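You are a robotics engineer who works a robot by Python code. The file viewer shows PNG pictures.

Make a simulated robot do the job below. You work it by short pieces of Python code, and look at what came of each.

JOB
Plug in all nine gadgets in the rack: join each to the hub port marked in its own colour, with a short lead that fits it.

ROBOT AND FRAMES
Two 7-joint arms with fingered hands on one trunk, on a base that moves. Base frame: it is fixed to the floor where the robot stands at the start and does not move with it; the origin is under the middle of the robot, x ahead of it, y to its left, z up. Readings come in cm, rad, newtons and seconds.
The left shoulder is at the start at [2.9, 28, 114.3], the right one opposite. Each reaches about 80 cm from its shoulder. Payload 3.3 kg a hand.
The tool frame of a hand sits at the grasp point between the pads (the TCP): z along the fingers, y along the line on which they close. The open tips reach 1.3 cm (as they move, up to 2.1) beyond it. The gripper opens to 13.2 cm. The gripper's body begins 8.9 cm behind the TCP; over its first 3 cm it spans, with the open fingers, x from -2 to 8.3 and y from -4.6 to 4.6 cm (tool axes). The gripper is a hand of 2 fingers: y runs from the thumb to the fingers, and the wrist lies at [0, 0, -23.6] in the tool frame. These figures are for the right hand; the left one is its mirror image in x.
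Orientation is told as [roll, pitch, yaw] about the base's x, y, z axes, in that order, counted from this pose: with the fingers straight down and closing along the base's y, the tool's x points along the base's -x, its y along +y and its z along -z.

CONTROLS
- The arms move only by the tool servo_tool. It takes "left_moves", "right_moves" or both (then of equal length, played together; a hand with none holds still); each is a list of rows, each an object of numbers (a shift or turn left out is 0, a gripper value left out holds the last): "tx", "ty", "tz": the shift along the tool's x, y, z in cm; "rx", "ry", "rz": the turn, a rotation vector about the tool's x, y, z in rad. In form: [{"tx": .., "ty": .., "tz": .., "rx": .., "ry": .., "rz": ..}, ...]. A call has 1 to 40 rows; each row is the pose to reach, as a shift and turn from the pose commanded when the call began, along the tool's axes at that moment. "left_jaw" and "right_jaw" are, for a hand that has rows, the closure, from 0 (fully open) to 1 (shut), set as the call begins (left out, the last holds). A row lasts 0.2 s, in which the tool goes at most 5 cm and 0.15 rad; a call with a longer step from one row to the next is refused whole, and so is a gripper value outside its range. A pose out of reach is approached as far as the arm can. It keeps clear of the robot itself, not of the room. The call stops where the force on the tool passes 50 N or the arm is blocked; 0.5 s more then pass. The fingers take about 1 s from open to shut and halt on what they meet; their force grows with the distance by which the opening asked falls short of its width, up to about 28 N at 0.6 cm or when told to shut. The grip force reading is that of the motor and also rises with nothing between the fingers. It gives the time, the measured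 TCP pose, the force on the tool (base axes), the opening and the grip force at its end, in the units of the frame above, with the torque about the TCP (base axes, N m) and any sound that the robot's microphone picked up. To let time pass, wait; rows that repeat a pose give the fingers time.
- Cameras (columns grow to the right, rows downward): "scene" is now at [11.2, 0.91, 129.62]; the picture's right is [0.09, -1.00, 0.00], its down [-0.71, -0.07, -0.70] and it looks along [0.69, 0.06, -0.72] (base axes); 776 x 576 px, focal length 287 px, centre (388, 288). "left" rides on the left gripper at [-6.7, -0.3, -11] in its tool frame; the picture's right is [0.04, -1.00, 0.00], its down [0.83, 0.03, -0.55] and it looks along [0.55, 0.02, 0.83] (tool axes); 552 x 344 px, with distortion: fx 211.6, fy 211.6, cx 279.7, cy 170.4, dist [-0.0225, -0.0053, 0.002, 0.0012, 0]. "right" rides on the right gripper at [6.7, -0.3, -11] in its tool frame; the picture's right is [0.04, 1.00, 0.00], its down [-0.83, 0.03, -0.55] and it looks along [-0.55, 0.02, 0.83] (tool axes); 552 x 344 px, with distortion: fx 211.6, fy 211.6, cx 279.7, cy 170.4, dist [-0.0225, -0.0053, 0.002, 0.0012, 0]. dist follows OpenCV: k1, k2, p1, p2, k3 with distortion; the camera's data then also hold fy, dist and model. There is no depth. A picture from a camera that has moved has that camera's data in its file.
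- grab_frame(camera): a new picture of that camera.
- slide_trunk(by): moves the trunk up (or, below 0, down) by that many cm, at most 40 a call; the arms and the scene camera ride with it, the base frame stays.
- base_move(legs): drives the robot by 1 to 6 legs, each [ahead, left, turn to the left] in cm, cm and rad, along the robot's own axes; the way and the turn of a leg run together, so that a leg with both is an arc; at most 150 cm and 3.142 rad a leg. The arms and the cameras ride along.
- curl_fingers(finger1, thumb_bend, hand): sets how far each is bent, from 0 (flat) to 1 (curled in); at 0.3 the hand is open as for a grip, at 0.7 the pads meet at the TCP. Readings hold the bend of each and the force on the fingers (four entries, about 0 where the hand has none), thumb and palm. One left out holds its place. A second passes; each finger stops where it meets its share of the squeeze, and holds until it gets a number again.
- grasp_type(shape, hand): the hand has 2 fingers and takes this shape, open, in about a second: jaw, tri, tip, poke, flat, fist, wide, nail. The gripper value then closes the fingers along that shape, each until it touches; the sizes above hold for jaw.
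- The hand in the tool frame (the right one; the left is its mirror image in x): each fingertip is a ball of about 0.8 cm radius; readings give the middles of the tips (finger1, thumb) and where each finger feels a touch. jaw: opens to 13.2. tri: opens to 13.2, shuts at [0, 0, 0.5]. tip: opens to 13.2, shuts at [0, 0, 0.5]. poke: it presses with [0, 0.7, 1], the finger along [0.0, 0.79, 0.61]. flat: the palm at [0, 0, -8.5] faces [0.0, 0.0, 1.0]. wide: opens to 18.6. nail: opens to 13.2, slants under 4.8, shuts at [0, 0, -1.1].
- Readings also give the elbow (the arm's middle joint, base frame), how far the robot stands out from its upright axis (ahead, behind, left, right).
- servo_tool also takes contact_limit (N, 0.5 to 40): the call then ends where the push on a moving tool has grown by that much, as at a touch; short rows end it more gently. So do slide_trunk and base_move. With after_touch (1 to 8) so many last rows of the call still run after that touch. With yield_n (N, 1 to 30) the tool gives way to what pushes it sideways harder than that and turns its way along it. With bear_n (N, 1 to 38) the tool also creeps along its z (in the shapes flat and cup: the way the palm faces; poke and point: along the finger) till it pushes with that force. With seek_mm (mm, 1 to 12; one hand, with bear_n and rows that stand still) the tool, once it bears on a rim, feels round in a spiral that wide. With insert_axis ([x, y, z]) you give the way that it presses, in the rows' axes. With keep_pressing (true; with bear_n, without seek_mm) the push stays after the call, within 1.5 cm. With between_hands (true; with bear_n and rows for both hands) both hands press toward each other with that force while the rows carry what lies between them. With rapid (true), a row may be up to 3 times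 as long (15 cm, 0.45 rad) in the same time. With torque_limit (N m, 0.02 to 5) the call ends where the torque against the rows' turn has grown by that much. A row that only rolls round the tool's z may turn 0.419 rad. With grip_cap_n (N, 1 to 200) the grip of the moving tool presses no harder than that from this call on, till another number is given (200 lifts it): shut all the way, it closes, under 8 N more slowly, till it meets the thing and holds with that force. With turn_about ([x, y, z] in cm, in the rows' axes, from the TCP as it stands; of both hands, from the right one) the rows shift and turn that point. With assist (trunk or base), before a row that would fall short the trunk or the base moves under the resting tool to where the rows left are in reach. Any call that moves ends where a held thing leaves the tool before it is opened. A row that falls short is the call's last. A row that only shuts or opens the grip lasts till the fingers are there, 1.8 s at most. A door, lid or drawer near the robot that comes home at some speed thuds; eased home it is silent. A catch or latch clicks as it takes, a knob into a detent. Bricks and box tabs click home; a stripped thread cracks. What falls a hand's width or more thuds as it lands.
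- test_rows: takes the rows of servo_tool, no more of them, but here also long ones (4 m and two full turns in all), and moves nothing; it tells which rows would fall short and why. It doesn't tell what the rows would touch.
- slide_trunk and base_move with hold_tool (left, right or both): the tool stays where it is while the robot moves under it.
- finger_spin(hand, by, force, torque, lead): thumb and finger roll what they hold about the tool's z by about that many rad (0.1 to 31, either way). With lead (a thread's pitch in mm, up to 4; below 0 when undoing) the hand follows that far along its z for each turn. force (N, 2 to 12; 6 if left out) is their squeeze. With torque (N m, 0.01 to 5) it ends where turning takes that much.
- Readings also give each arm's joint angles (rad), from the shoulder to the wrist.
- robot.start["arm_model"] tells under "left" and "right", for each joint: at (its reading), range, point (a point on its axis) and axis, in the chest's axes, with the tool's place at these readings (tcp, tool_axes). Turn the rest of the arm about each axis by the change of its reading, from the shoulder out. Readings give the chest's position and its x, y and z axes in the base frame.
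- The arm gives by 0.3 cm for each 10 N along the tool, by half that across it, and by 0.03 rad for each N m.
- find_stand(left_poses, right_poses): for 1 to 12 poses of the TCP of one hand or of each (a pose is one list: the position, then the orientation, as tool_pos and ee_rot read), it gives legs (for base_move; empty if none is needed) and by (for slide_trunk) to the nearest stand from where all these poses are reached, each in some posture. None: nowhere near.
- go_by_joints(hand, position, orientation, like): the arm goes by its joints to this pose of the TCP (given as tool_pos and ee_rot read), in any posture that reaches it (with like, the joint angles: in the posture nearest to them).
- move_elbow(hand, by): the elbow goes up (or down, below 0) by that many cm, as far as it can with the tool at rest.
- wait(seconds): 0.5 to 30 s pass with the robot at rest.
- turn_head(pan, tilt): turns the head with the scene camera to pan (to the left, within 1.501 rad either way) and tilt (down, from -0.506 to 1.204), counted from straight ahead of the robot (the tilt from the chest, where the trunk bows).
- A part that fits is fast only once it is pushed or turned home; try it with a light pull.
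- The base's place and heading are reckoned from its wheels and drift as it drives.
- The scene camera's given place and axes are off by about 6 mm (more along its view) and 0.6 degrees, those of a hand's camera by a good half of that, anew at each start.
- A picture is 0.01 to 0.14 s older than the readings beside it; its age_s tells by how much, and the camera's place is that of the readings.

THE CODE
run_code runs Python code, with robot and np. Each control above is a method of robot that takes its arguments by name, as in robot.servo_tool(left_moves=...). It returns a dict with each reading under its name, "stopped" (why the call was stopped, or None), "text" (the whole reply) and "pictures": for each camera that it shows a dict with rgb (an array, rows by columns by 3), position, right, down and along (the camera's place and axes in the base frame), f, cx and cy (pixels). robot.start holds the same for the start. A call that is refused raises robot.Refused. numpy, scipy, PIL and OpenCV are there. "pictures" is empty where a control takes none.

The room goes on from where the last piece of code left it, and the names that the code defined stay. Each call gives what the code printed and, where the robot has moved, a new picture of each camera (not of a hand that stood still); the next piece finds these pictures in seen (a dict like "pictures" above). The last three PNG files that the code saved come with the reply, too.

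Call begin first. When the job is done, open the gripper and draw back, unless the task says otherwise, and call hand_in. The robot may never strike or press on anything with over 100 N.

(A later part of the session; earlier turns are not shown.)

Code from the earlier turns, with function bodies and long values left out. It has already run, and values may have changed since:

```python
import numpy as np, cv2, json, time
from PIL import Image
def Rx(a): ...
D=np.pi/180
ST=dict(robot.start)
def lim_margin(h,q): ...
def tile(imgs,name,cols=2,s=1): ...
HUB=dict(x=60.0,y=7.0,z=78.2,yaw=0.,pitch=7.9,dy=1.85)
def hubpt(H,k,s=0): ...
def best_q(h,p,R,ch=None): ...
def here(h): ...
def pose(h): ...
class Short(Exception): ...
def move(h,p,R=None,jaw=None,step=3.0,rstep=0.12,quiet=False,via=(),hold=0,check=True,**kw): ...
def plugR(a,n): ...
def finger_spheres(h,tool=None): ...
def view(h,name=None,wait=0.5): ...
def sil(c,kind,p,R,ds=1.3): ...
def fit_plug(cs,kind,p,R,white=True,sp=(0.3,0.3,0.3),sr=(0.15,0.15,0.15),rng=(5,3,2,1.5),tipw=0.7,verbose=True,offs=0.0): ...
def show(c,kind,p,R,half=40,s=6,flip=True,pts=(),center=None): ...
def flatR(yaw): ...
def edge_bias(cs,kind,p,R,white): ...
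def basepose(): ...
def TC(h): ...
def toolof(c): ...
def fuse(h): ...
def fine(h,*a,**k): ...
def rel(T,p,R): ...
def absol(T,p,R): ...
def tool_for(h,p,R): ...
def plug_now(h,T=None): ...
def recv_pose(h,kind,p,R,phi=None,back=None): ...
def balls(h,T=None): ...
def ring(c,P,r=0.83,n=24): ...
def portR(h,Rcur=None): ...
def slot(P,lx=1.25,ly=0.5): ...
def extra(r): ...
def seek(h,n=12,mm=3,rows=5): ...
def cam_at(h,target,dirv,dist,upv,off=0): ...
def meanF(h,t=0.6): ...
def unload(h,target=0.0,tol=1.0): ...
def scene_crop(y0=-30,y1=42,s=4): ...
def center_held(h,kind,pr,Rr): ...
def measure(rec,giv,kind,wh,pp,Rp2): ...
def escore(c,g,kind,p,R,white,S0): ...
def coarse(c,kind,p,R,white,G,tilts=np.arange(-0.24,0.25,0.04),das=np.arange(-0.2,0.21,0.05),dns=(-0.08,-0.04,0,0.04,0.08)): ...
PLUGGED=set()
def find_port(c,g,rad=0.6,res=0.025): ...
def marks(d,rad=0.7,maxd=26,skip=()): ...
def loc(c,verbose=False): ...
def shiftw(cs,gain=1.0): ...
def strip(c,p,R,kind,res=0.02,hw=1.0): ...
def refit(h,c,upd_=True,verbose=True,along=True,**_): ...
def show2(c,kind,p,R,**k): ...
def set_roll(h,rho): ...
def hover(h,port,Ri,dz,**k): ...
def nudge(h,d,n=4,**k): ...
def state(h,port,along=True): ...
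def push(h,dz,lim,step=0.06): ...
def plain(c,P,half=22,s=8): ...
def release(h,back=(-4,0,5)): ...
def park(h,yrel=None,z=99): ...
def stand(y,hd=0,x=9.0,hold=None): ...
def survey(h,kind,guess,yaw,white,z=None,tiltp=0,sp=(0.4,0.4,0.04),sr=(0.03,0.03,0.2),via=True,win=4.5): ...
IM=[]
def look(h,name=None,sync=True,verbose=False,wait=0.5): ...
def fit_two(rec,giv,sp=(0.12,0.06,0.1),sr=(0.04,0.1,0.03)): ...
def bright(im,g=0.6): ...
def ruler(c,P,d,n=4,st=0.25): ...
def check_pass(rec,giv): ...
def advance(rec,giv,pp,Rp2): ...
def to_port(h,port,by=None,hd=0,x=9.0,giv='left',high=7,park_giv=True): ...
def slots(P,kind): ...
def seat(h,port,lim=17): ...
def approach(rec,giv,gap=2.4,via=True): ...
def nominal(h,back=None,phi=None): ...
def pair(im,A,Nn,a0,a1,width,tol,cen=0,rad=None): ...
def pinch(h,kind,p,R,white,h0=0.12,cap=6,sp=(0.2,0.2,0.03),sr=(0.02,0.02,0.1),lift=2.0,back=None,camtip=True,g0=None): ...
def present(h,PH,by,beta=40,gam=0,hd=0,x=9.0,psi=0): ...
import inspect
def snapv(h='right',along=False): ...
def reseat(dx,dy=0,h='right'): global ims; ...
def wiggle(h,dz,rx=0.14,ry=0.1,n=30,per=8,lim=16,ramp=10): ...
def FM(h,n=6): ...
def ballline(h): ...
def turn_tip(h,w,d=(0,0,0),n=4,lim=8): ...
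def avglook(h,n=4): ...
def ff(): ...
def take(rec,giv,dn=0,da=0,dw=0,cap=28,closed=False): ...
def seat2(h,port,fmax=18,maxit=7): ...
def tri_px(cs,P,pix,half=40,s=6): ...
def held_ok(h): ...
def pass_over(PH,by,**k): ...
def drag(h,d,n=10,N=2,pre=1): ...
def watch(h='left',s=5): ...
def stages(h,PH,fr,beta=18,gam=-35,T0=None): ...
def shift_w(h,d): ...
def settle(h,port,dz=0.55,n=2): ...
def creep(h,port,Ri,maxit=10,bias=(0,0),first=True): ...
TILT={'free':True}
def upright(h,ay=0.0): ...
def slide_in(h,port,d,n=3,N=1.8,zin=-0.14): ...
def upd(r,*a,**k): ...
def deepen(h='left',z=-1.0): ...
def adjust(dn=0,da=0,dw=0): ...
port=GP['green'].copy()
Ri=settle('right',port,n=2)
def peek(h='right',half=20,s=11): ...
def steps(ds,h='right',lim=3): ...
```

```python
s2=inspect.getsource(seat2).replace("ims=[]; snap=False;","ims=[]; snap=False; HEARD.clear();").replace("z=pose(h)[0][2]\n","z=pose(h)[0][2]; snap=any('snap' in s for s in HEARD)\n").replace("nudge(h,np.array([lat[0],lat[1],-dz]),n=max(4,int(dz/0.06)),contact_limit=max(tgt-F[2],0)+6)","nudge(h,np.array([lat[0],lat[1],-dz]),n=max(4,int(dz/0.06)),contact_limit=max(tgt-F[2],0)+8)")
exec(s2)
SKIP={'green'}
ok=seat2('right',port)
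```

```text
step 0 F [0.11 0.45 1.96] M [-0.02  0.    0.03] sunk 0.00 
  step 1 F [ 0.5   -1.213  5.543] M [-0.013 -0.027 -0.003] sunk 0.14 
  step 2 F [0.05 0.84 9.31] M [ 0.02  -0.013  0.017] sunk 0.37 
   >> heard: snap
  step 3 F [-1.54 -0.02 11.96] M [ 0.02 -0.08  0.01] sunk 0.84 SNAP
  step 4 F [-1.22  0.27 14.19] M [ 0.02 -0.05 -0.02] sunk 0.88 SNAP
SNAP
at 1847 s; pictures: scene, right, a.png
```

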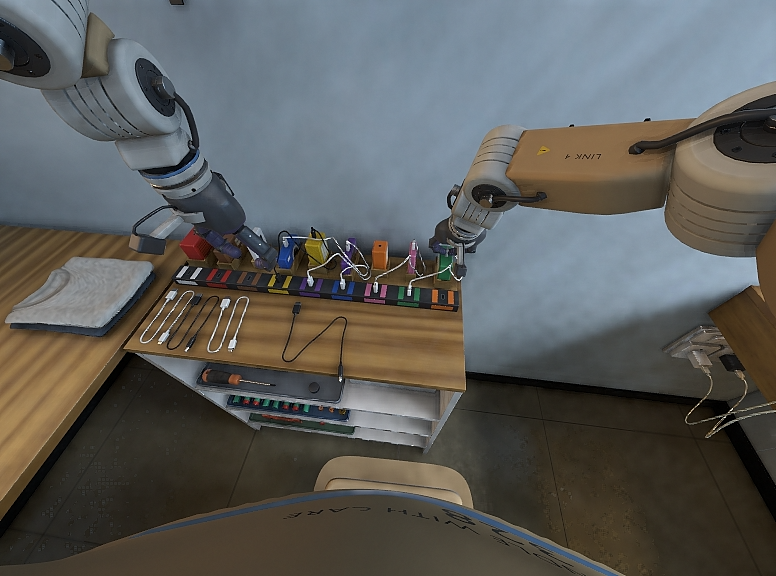

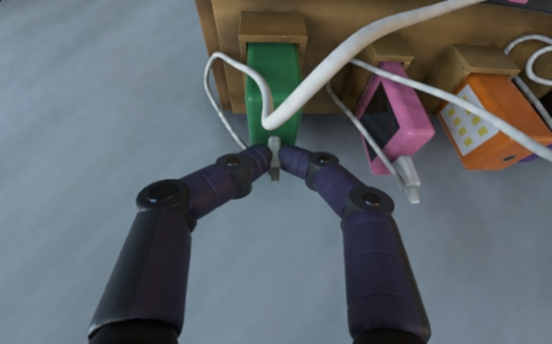

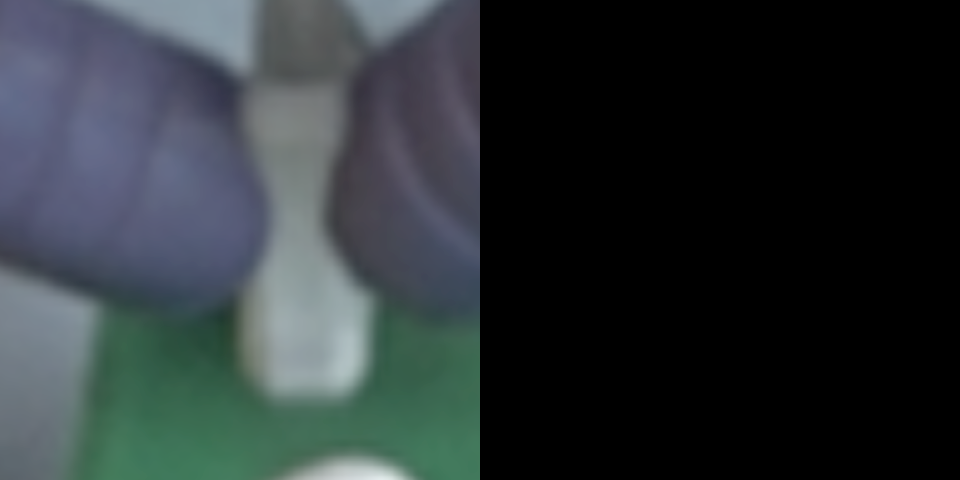

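```python
release('right',back=(-1.5,0,7)); PLUGGED.add('green'); SKIP=set(); TILT['free']=True
park('right'); stand(-2)
Image.fromarray(scene_crop(-32,20,5)).save('b.png')
pp,Rp=survey('left','A',(55.2,8.6),-3,False)
```

```text
right pos [ 63.55 -25.16  94.31] rot [ 0.062 -0.475 -0.045] F [0.3, -0.9, 0.0] gap 2.19 grip 0.0 q [ 1.96  0.06 -1.99  1.38 -1.09 -0.03  1.38] | stop: None
base [ 8.741 -2.392 -0.002] None
drift [0. 0. 0.] 0
left pos [54.86  8.6  79.75] rot [ 0.005 -0.001 -0.051] F [0.2, 0.4, -0.4] gap 2.06 grip 0.0 q [ 1.75 -0.06 -2.25  1.15 -0.98  0.39 -1.91] | stop: None
fit A p [55.599  8.686 76.416] a [0.998 0.051 0.03 ] n [-0.03   0.007  1.   ] d [ 0.394  0.106 -0.009 -0.007 -0.03   0.103] pts [70] rms 0.22 offs
at 1876 s; pictures: scene, right, left, b.png, a.png
```

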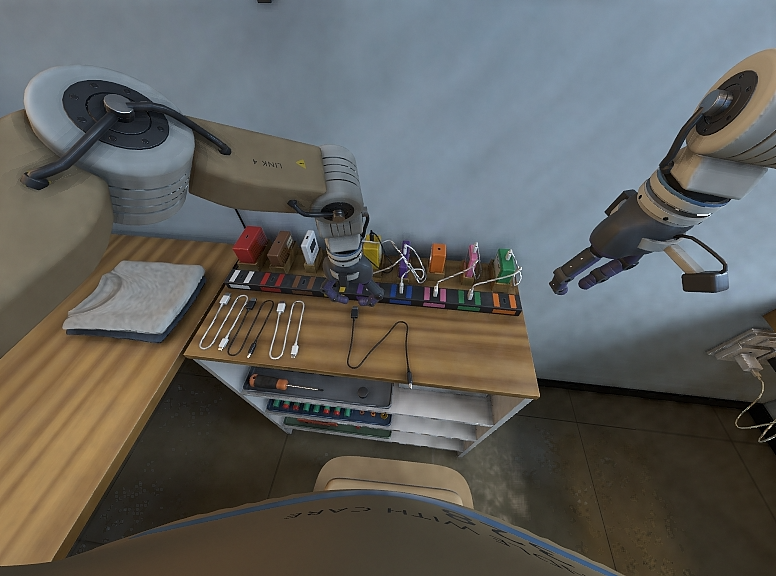

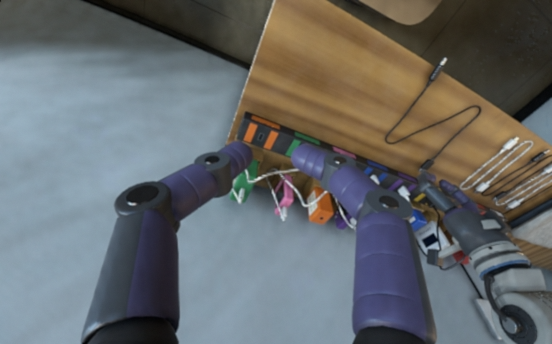

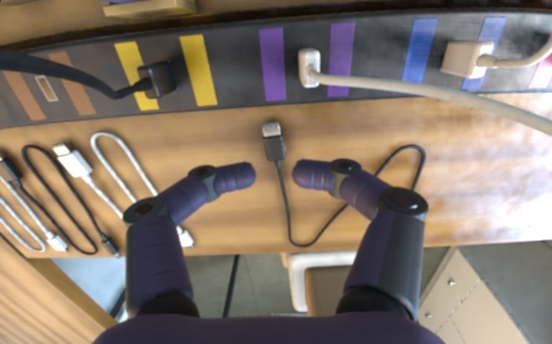

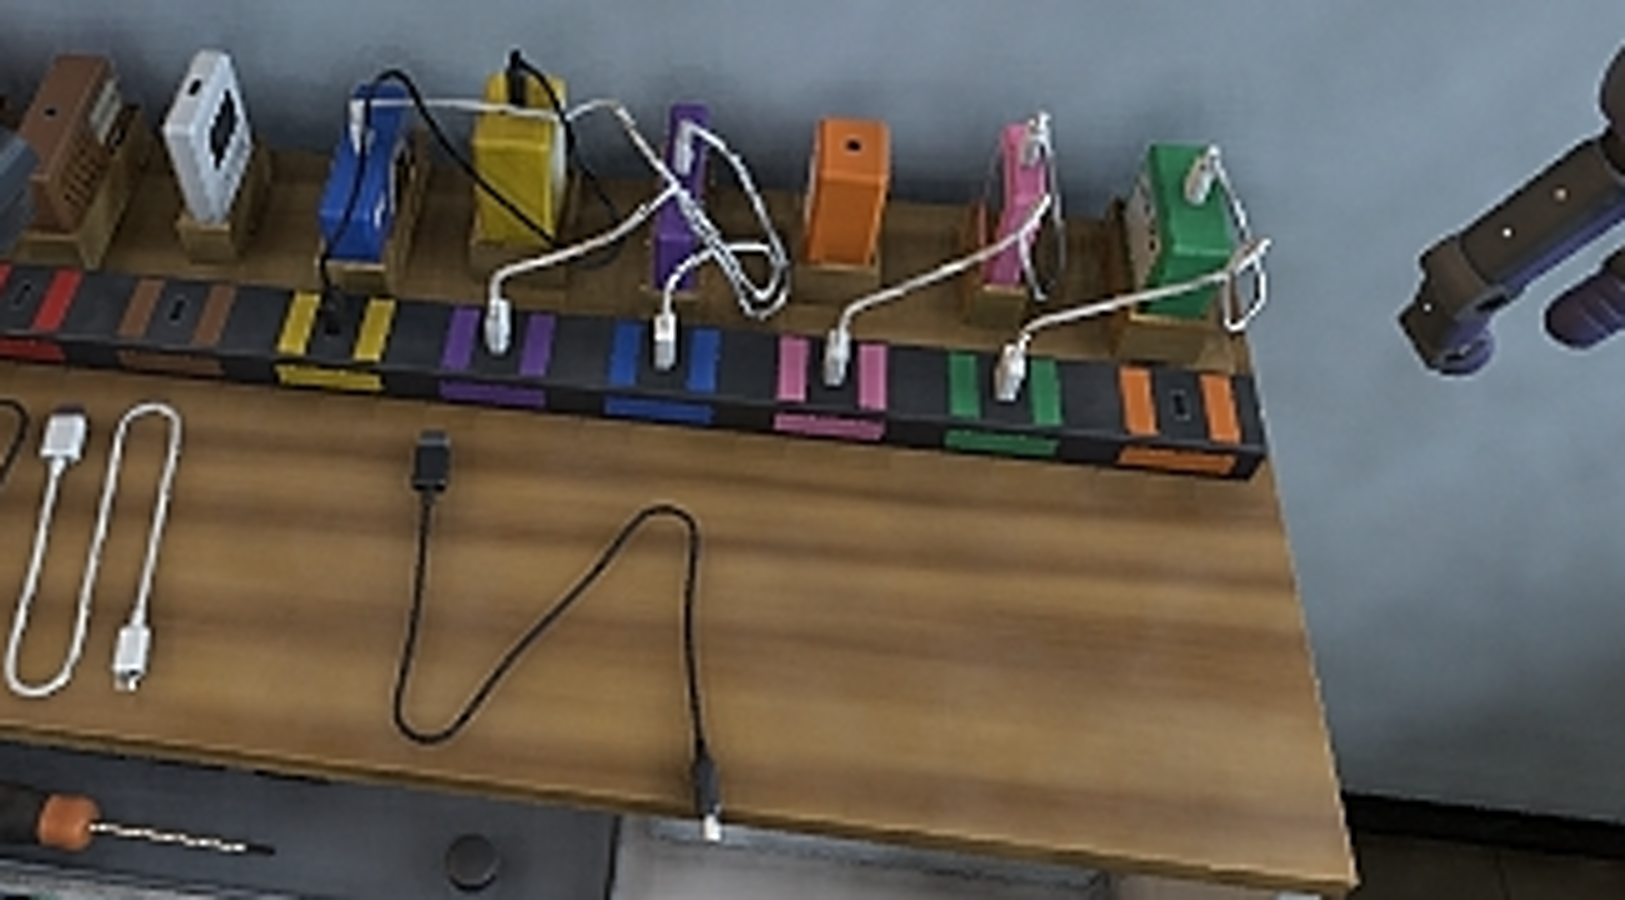

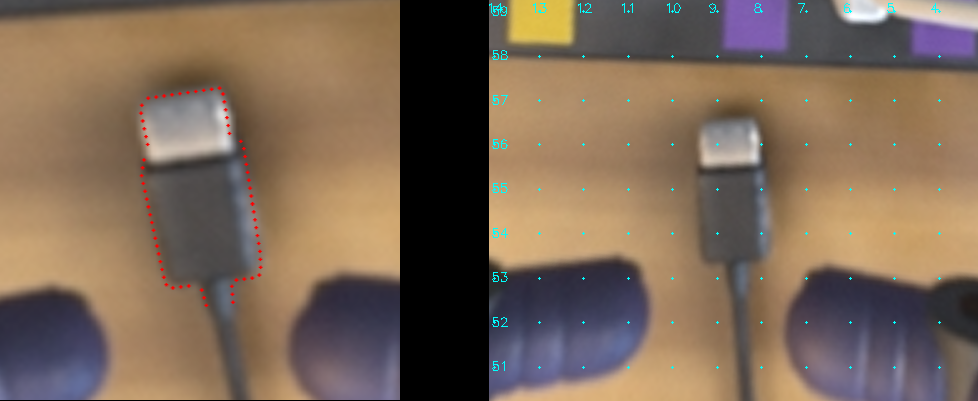

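```python
pinch('left','A',pp,Rp,False,h0=0.08,back=0.42,press=2.5,sr=(0.05,0.03,0.1))
tile(IM,'b.png',2)
if ST['left_touch'][0][2]<-0.85 and ST['left_touch'][1][2]<-0.85: deepen(z=-0.9)
try:
    pass_over((50,4,89),7)
except Short as e: print('Short',e)
```

```text
before closing [-0.508  0.04  -0.707] tcp z 75.71
pressed z 75.62 [1.1, 1.0, 3.7]
held [-0.451 -0.056 -0.704] [-0.996  0.014 -0.092] gap 1.29 [4.3, 0.0, 0.0, 0.1, 4.4, 0.0] [[-0.08, 0.77, -1.07], [0.05, -0.87, -1.23]]
[-0.574 -0.069 -0.9  ]
base [ 9.111  6.902 -0.004] None
left pos [49.73  2.94 89.  ] rot [-0.018  0.966  1.551] F [-0.6, -0.8, -0.4] gap 1.29 grip 5.9 q [ 1.33  0.46 -1.53  1.64 -0.62  0.17 -0.45] | stop: None
ball mid in plug frame [-1.563  0.061 -0.075]
at 1908 s; pictures: scene, right, left, b.png, a.png
```

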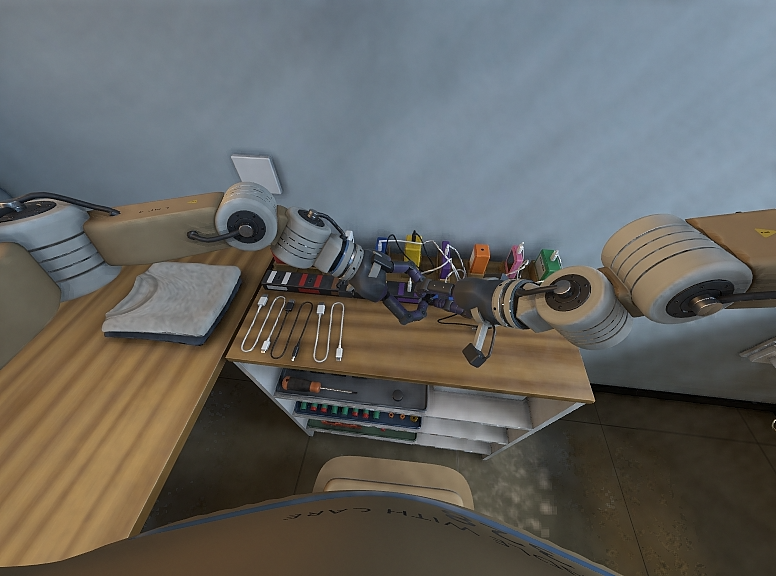

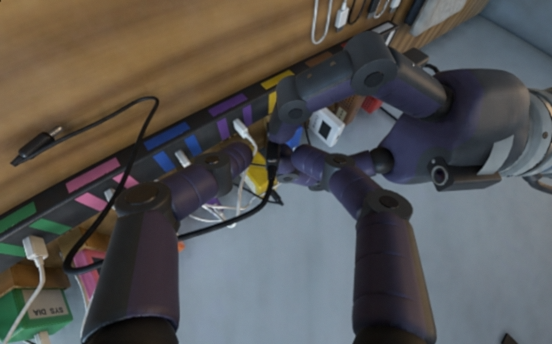

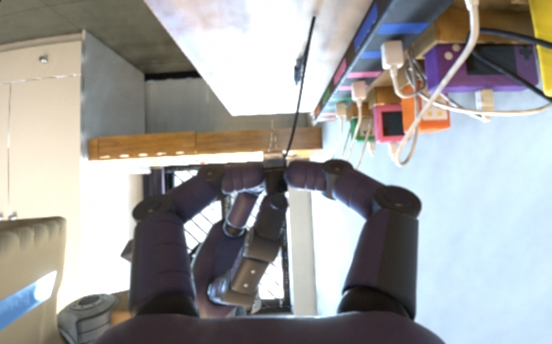

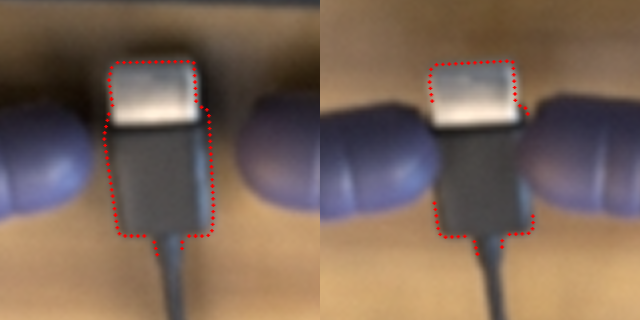

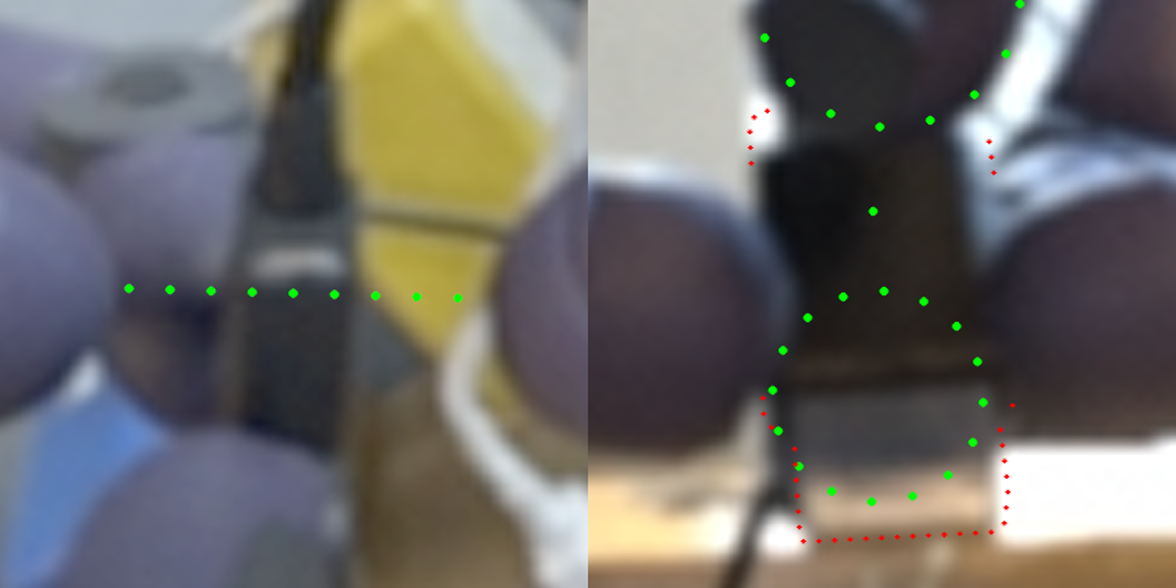

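```python
take('right','left',da=0.07); ff()
```

```text
closed [7.4, 0.0, 0.0, 0.0, 7.3, 0.0] [[0.02, 0.46, 0.53], [-0.03, -0.3, 0.45]]
firm 0.47 [25.5, 0.1, 0.1, 0.0, 25.6, 0.1] [[-0.15, 0.5, 0.42], [-0.05, -0.24, 0.42]]
lean change -0.060 shift seen [-0.     0.158 -0.003]
refit front 25 w0.87 relief 103 w0.50 a [ 0.059  0.649 -0.758] ball [-1.608  0.    -0.149]
right 0.47 [25.5, 0.0, 0.0, 0.0, 25.6, 0.0] [[0.11, 0.52, 0.44], [-0.03, -0.31, 0.31]] [[0.0, 1.0, 0.42], [-0.02, -0.86, 0.39]]
left 3.12 [0.0, 0.0, 0.1, 0.0, 0.0, 0.0] None [[-0.02, 2.37, -1.07], [0.03, -2.47, -1.18]]
at 1917 s; pictures: scene, right, left, a.png
```

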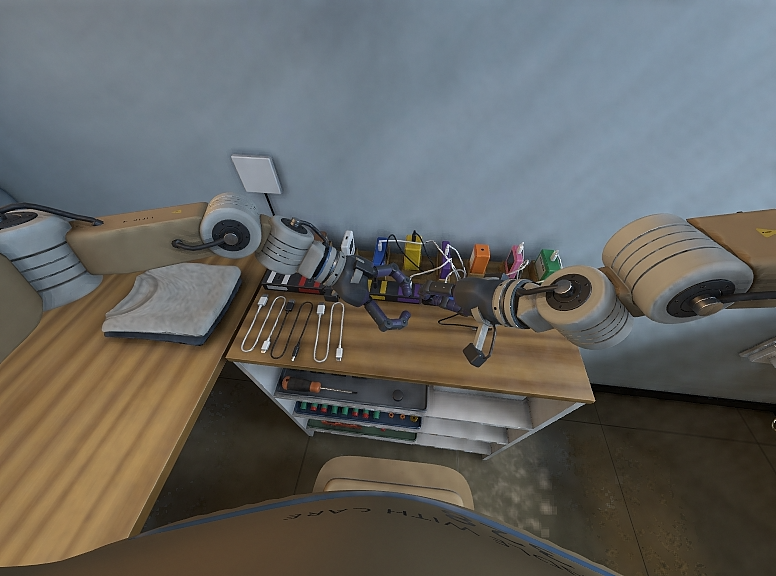

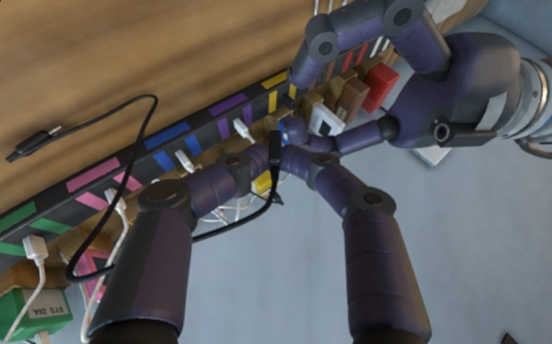

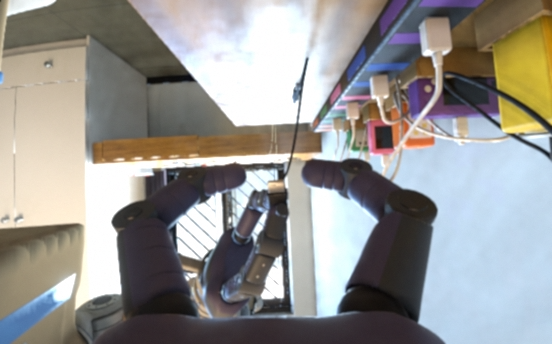

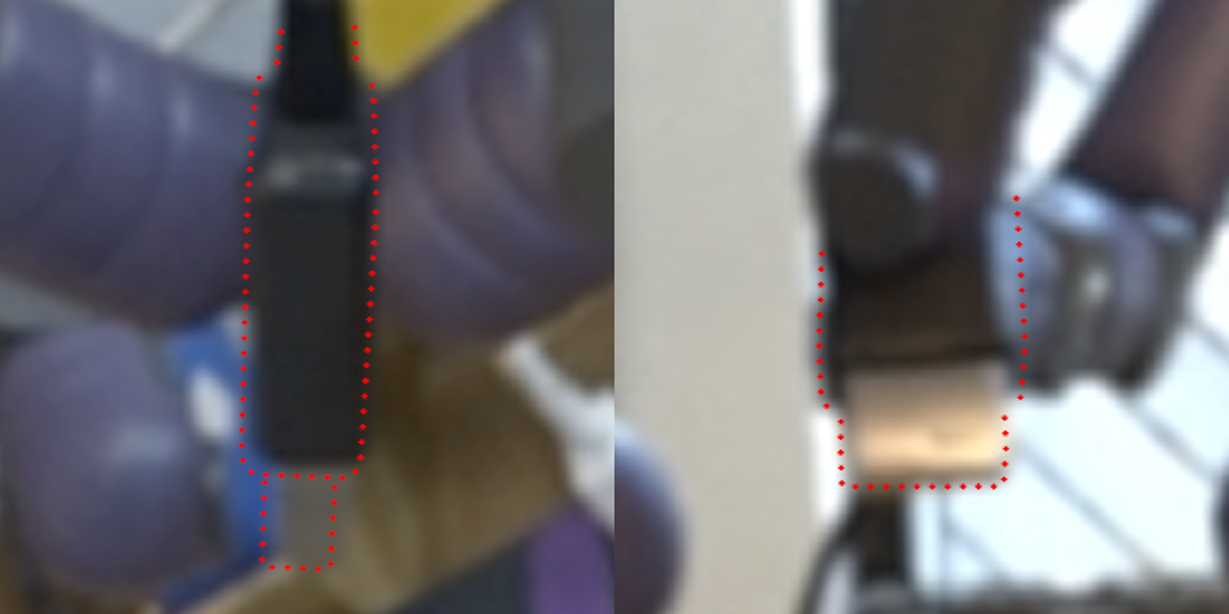

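```python
T=here('left'); move('left',T[0]+[-3,7,5],None,step=2.5,quiet=True,contact_limit=3); park('left')
shift_w('right',-0.05)
stand(13,hold='right')
Ri=portR('right'); PF=np.array([49.,-3,86])
move('right',*tool_for('right',PF,Ri),step=1.2,rstep=0.08,quiet=True)
c=avglook('right',3); p3,R3=refit('right',c); i0=bright(show2(c,'A',p3,R3,s=10,half=32),0.6)
for ang in (30,45,60):
    q=best_q('right',*tool_for('right',PF,Rx(-ang*D)@portR('right'))); print(ang,None if q is None else lim_margin('right',q).min())
tile([i0],'a.png',1); Image.fromarray(scene_crop(-32,20,5)).save('b.png')
```

```text
base [ 9.084 12.963 -0.004] None
refit front 21 w0.77 relief 55 w0.48 a [ 0.    -0.019 -1.   ] ball [-1.592 -0.05  -0.119]
30 None
45 None
60 None
at 1931 s; pictures: scene, right, left, a.png, b.png
```

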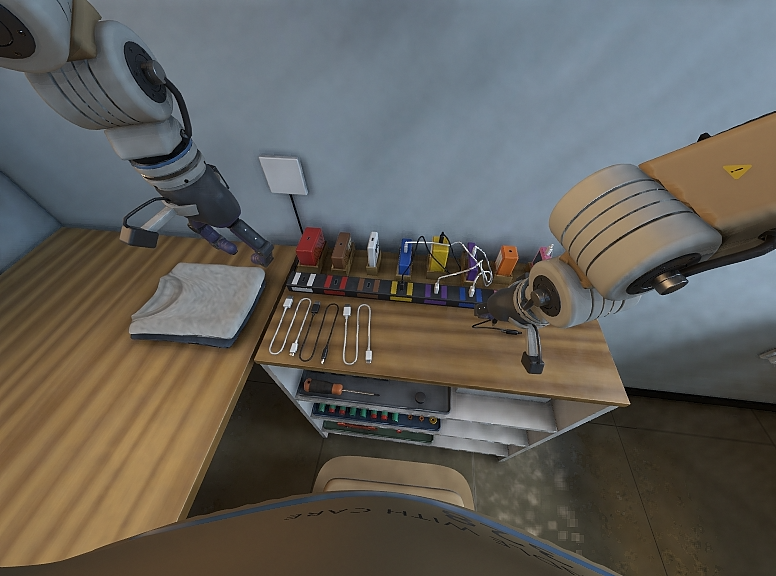

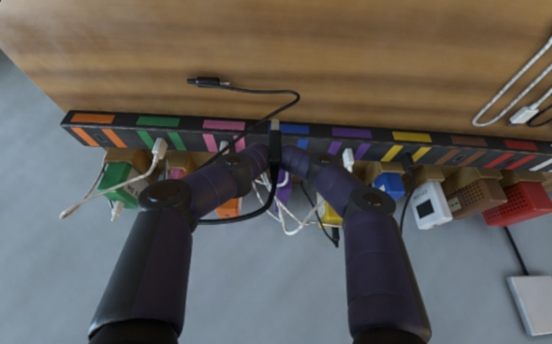

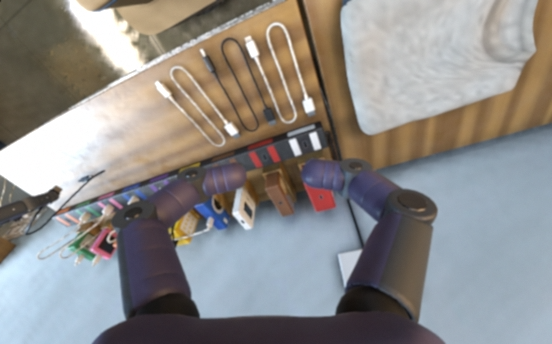

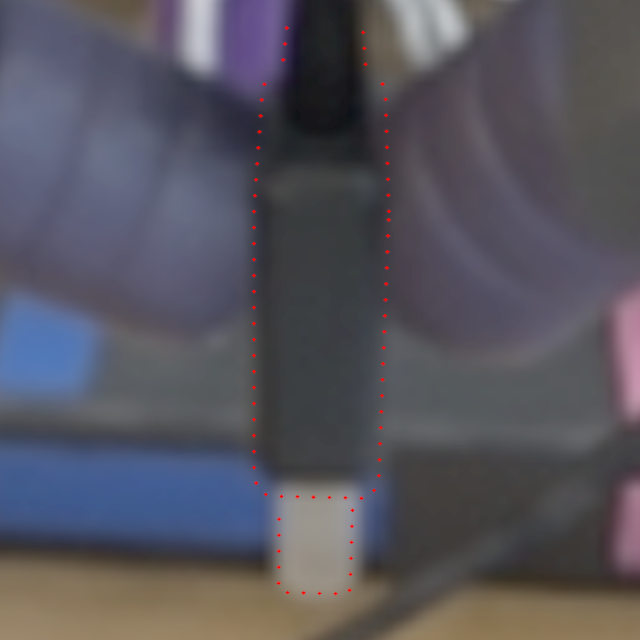

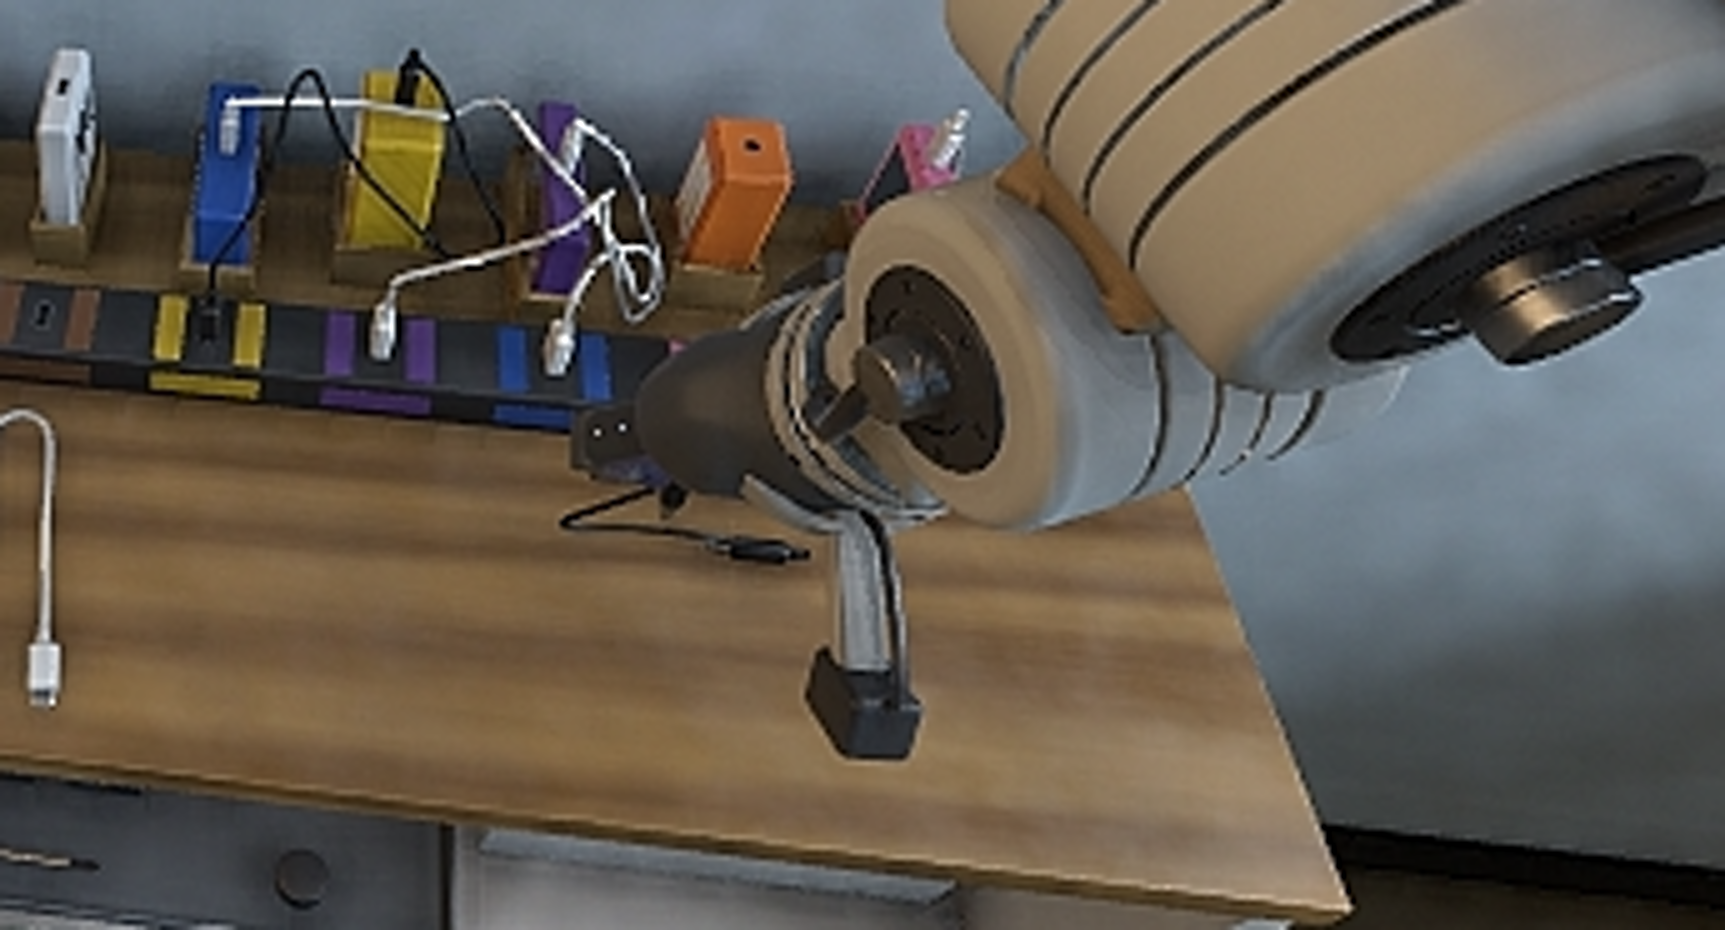

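```python
TILT['free']=False
stand(-3,hold='right')
Ri=portR('right'); port=hubpt(HUB,8)
move('right',*tool_for('right',np.array([53,-14,85.]),Ri),step=0.6,quiet=True)
stand(-12,hold='right'); Ri=portR('right')
move('right',*tool_for('right',port+[-4,0,5],Ri),step=0.5,quiet=True); look('right')
move('right',*tool_for('right',port+[0,0,2.1],Ri),step=0.6,contact_limit=3,quiet=True)
c=avglook('right',3); p3,R3=plug_now('right',c['T']); print('tip-port',p3+0.9*R3[:,0]-port,c['nm'])
tile([bright(plain(c,port+[0,0,2.0],34,10),0.55),bright(show2(c,'A',p3,R3,s=10,half=34,center=port+[0,0,2.0],pts=slots(port,'A')),0.55)],'a.png',2)
```

```text
base [ 8.718 -0.949 -0.005] None
base [  8.985 -11.703  -0.009] None
tip-port [0.279 0.067 1.139] 3
at 1958 s; pictures: scene, right, left, a.png
```

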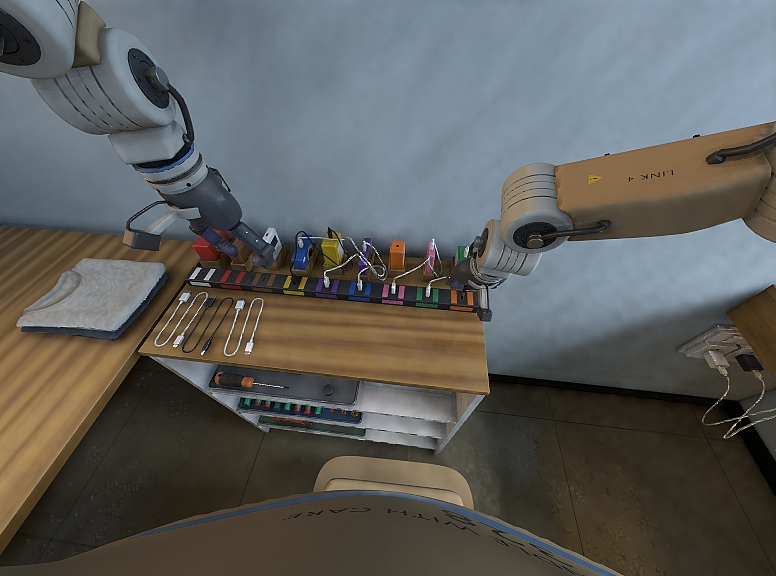

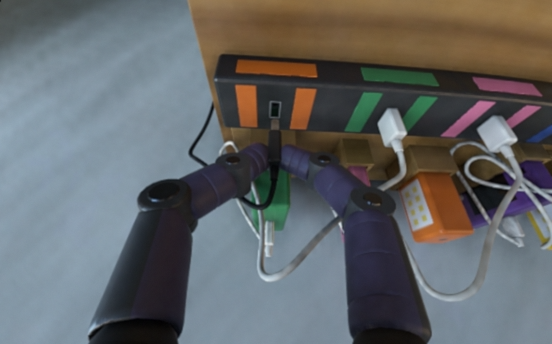

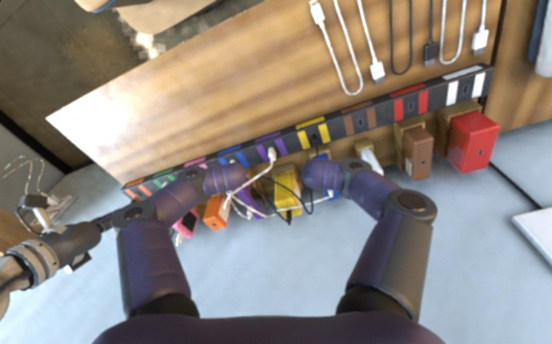

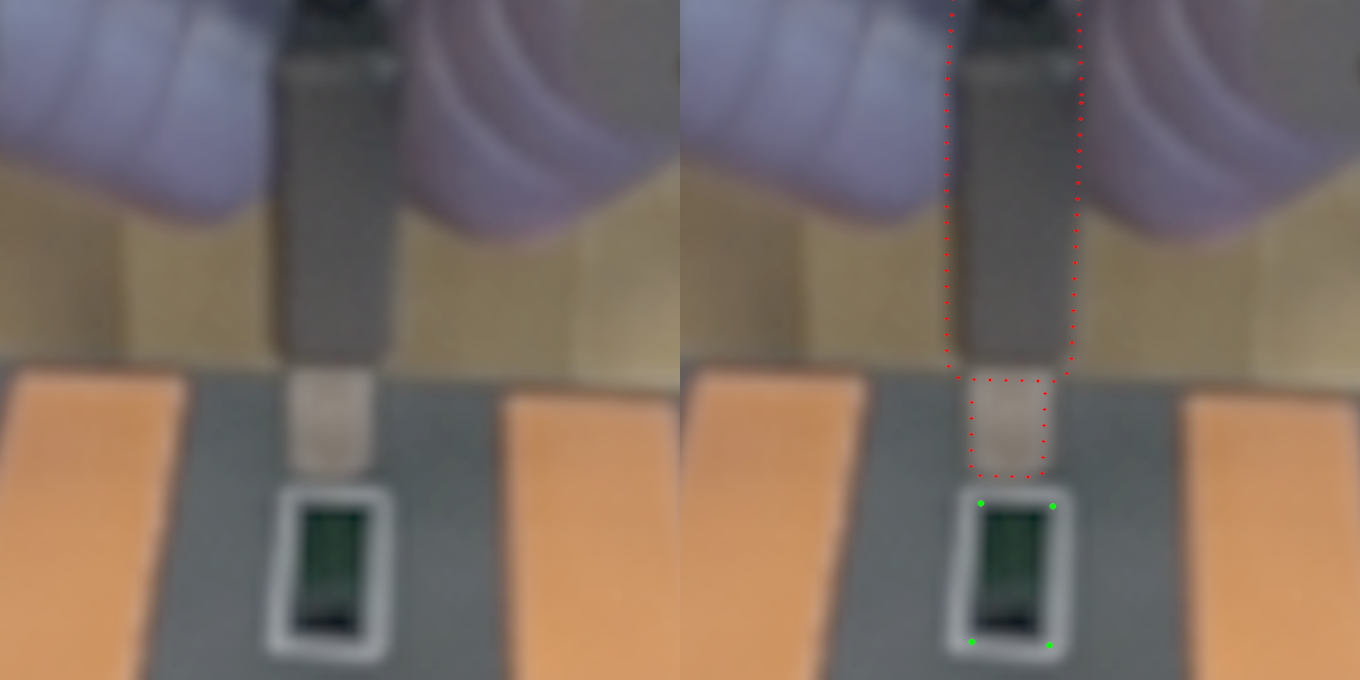

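```python
_refit=refit
def refit(h,c,**k):
    if TILT.get('skip'): return plug_now(h,c['T'])
    return _refit(h,c,**k)
TILT['skip']=True
hover('right',port+[0.1,0,0],Ri,0.6,contact_limit=3,quiet=True)
creep('right',port,Ri,bias=(0.1,0.0))
```

```text
tip-port [0.014 0.053 0.607] tilt -0.004 F [0.28, -0.01, 0.27] nm 2
tip-port [ 0.087 -0.046  0.423] tilt -0.004 F [-0.28, -0.02, 0.51] nm 2
tip-port [ 0.077 -0.082  0.281] tilt -0.005 F [0.29, -0.08, -0.23] nm 2
tip-port [-0.111  0.105  0.089] tilt 0.000 F [0.06, 0.23, 0.06] nm 1
tip-port [0.108 0.031 0.199] tilt -0.004 F [-0.25, 0.01, -0.23] nm 2
tip-port [-0.112 -0.002 -0.083] tilt 0.001 F [-0.24, 0.28, 0.03] nm 1
tip-port [0.133 0.077 0.03 ] tilt -0.007 F [-0.01, -0.52, 0.62] nm 2
tip-port [-0.081  0.1   -0.261] tilt 0.002 F [-0.18, 0.33, 1.47] nm 1
at 1985 s; pictures: scene, right, a.png
```

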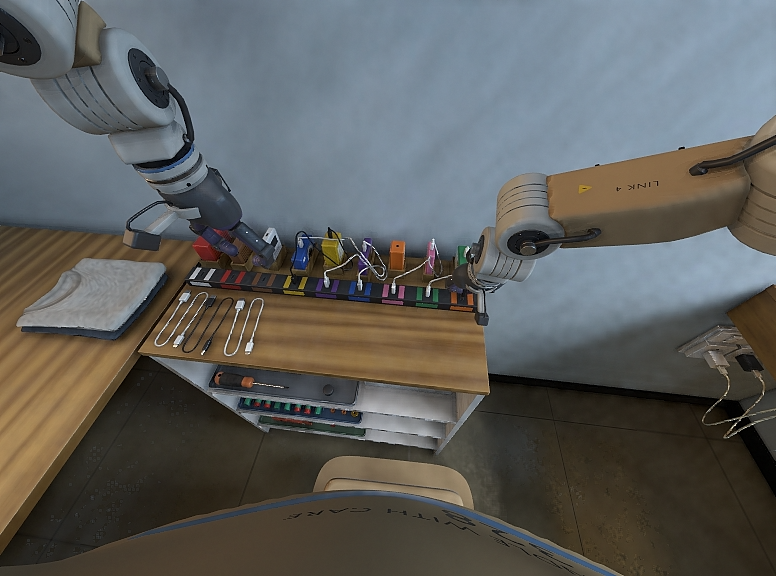

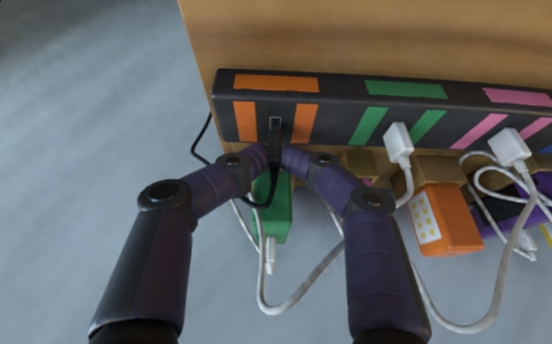

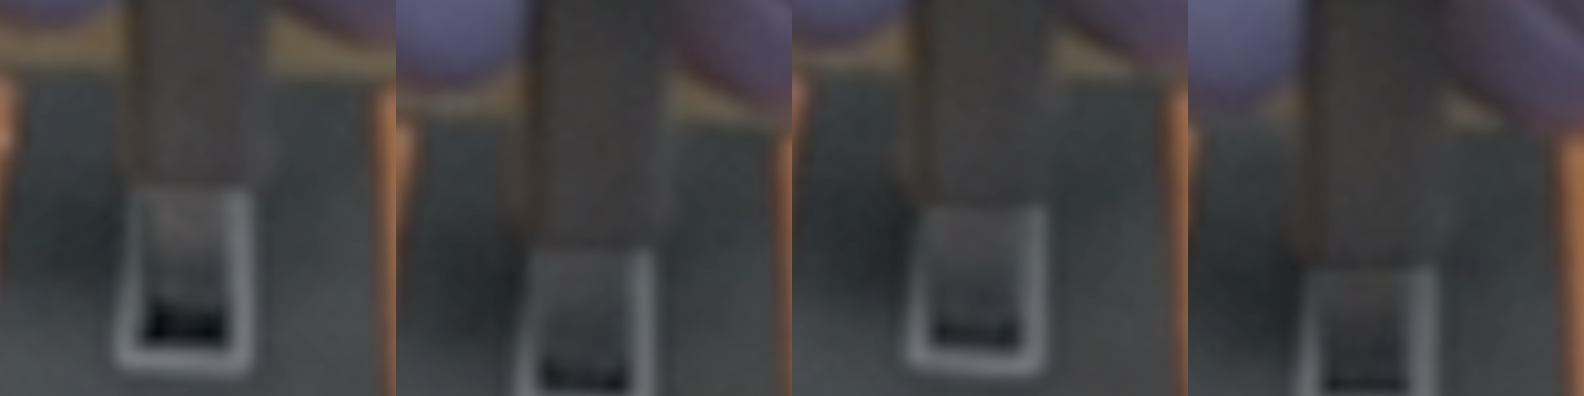

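```python
def slide(d,n=3,N=1.8,h='right'):
    ims=[]
    for i in range(n):
        Fz=ST[h+'_mean force'][2]
        nudge(h,np.array([d[0],d[1],-np.clip((N-Fz)*0.055,-0.1,0.1)]),contact_limit=4); ims.append(peek(h))
    tile(ims,'a.png',4)
slide((-0.06,-0.025),n=3)
```

```text
F [-0.1, 0.97, 2.69] z 81.39 nm 2
F [0.74, 1.64, 1.65] z 81.25 nm 2
F [0.3, 1.83, 1.7] z 81.25 nm 1
at 1996 s; pictures: scene, a.png
```

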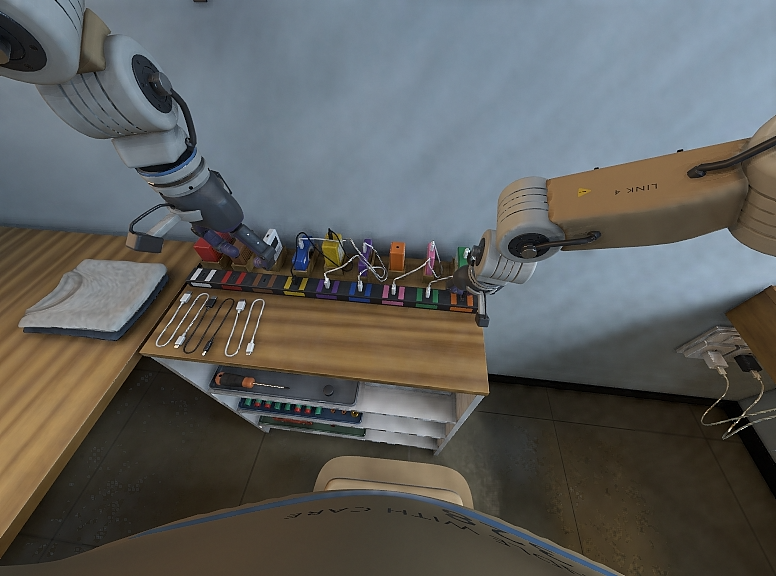

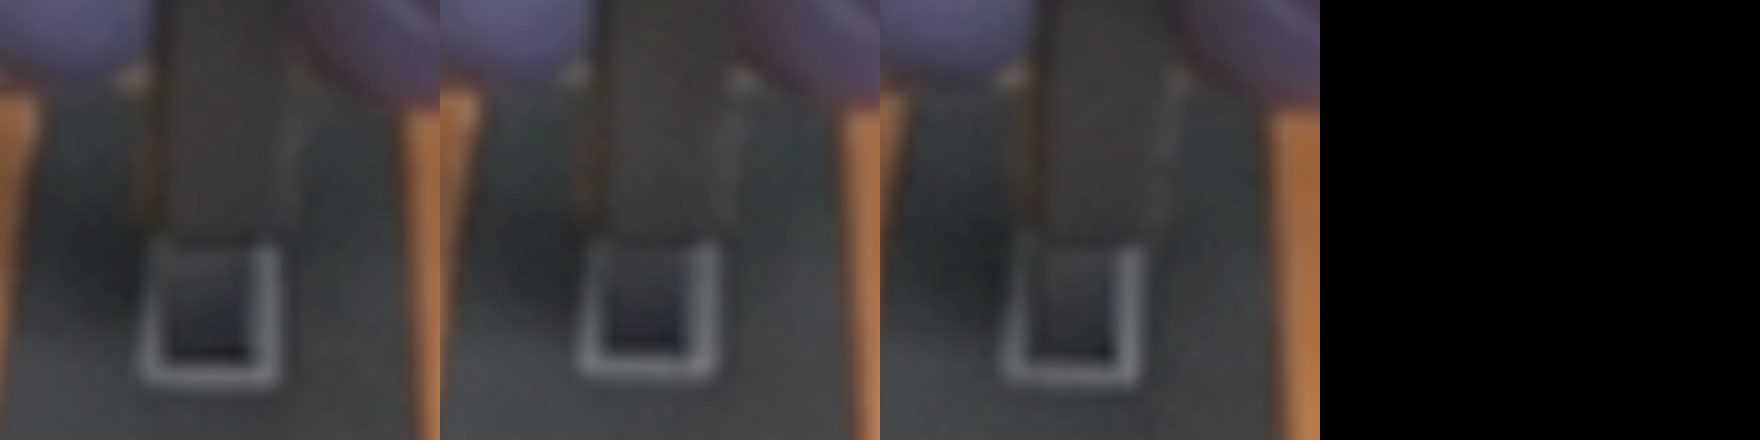

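```python
nudge('right',np.array([0,0.07,0])); ok=seat2('right',port)
```

```text
step 0 F [0.63 0.28 1.51] M [ 0.01 -0.07  0.04] sunk -0.06 
  step 1 F [ 0.507 -1.217  6.28 ] M [-0.023 -0.033 -0.023] sunk 0.09 
  step 2 F [ 0.397 -0.32  10.823] M [ 0.017 -0.017  0.003] sunk 0.33 
   >> heard: snap
  step 3 F [-0.26  0.15 10.93] M [0.01 0.03 0.01] sunk 0.73 SNAP
  step 4 F [-2.34 -1.38 17.1 ] M [-0.02  0.01  0.  ] sunk 0.77 SNAP
SNAP
at 2015 s; pictures: scene, right, a.png
```

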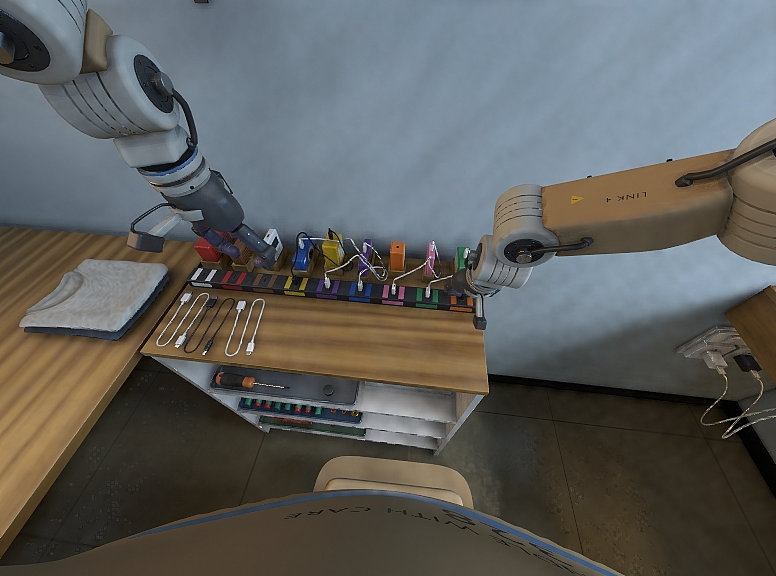

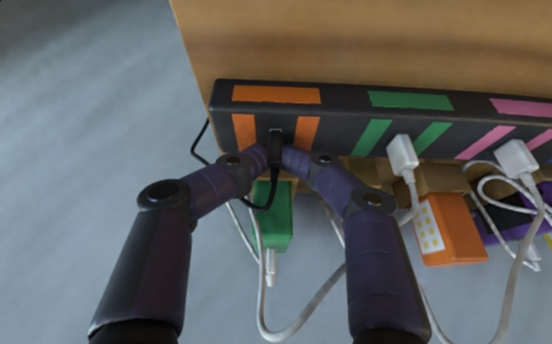

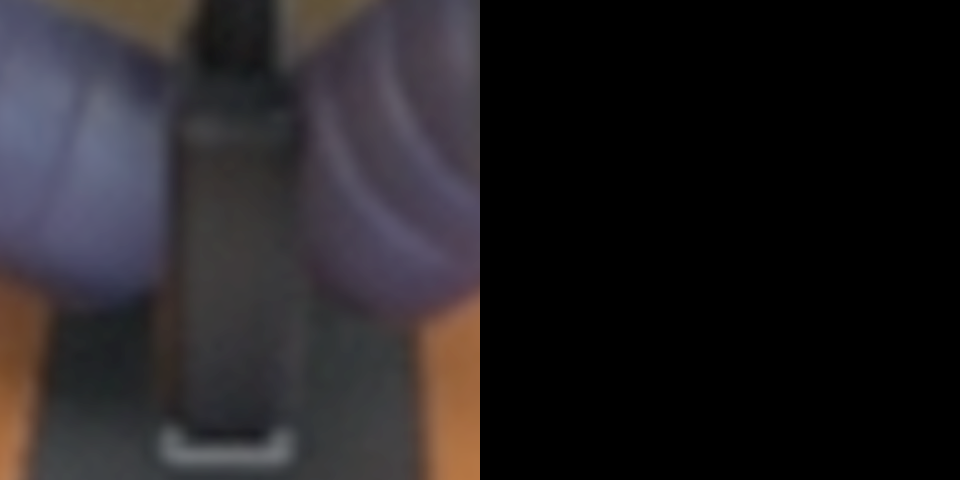

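```python
ims=[]; z0=pose('right')[0][2]
for tg in (17,21):
    F=np.array(ST['right_mean force']); nudge('right',np.array([F[0]*0.05,F[1]*0.04,-(tg-F[2])/21]),n=6); c=look('right'); print(ST['right_mean force'],pose('right')[0][2]-z0)
    p,R=plug_now('right',c['T']); ims.append(bright(plain(c,p-0.6*R[:,0],24,10),0.6))
unload('right',1.0,1.0); c=look('right'); p,R=plug_now('right',c['T']); ims.append(bright(plain(c,p-0.6*R[:,0],24,10),0.6)); print(ST['right_mean force'])
tile(ims,'a.png',3)
```

```text
[-1.61, -0.37, 15.67] 0.010007525461404043
[-0.94, 0.78, 17.54] 0.00014065134357110765
[3.96, 1.16, 1.09]
at 2027 s; pictures: scene, a.png
```

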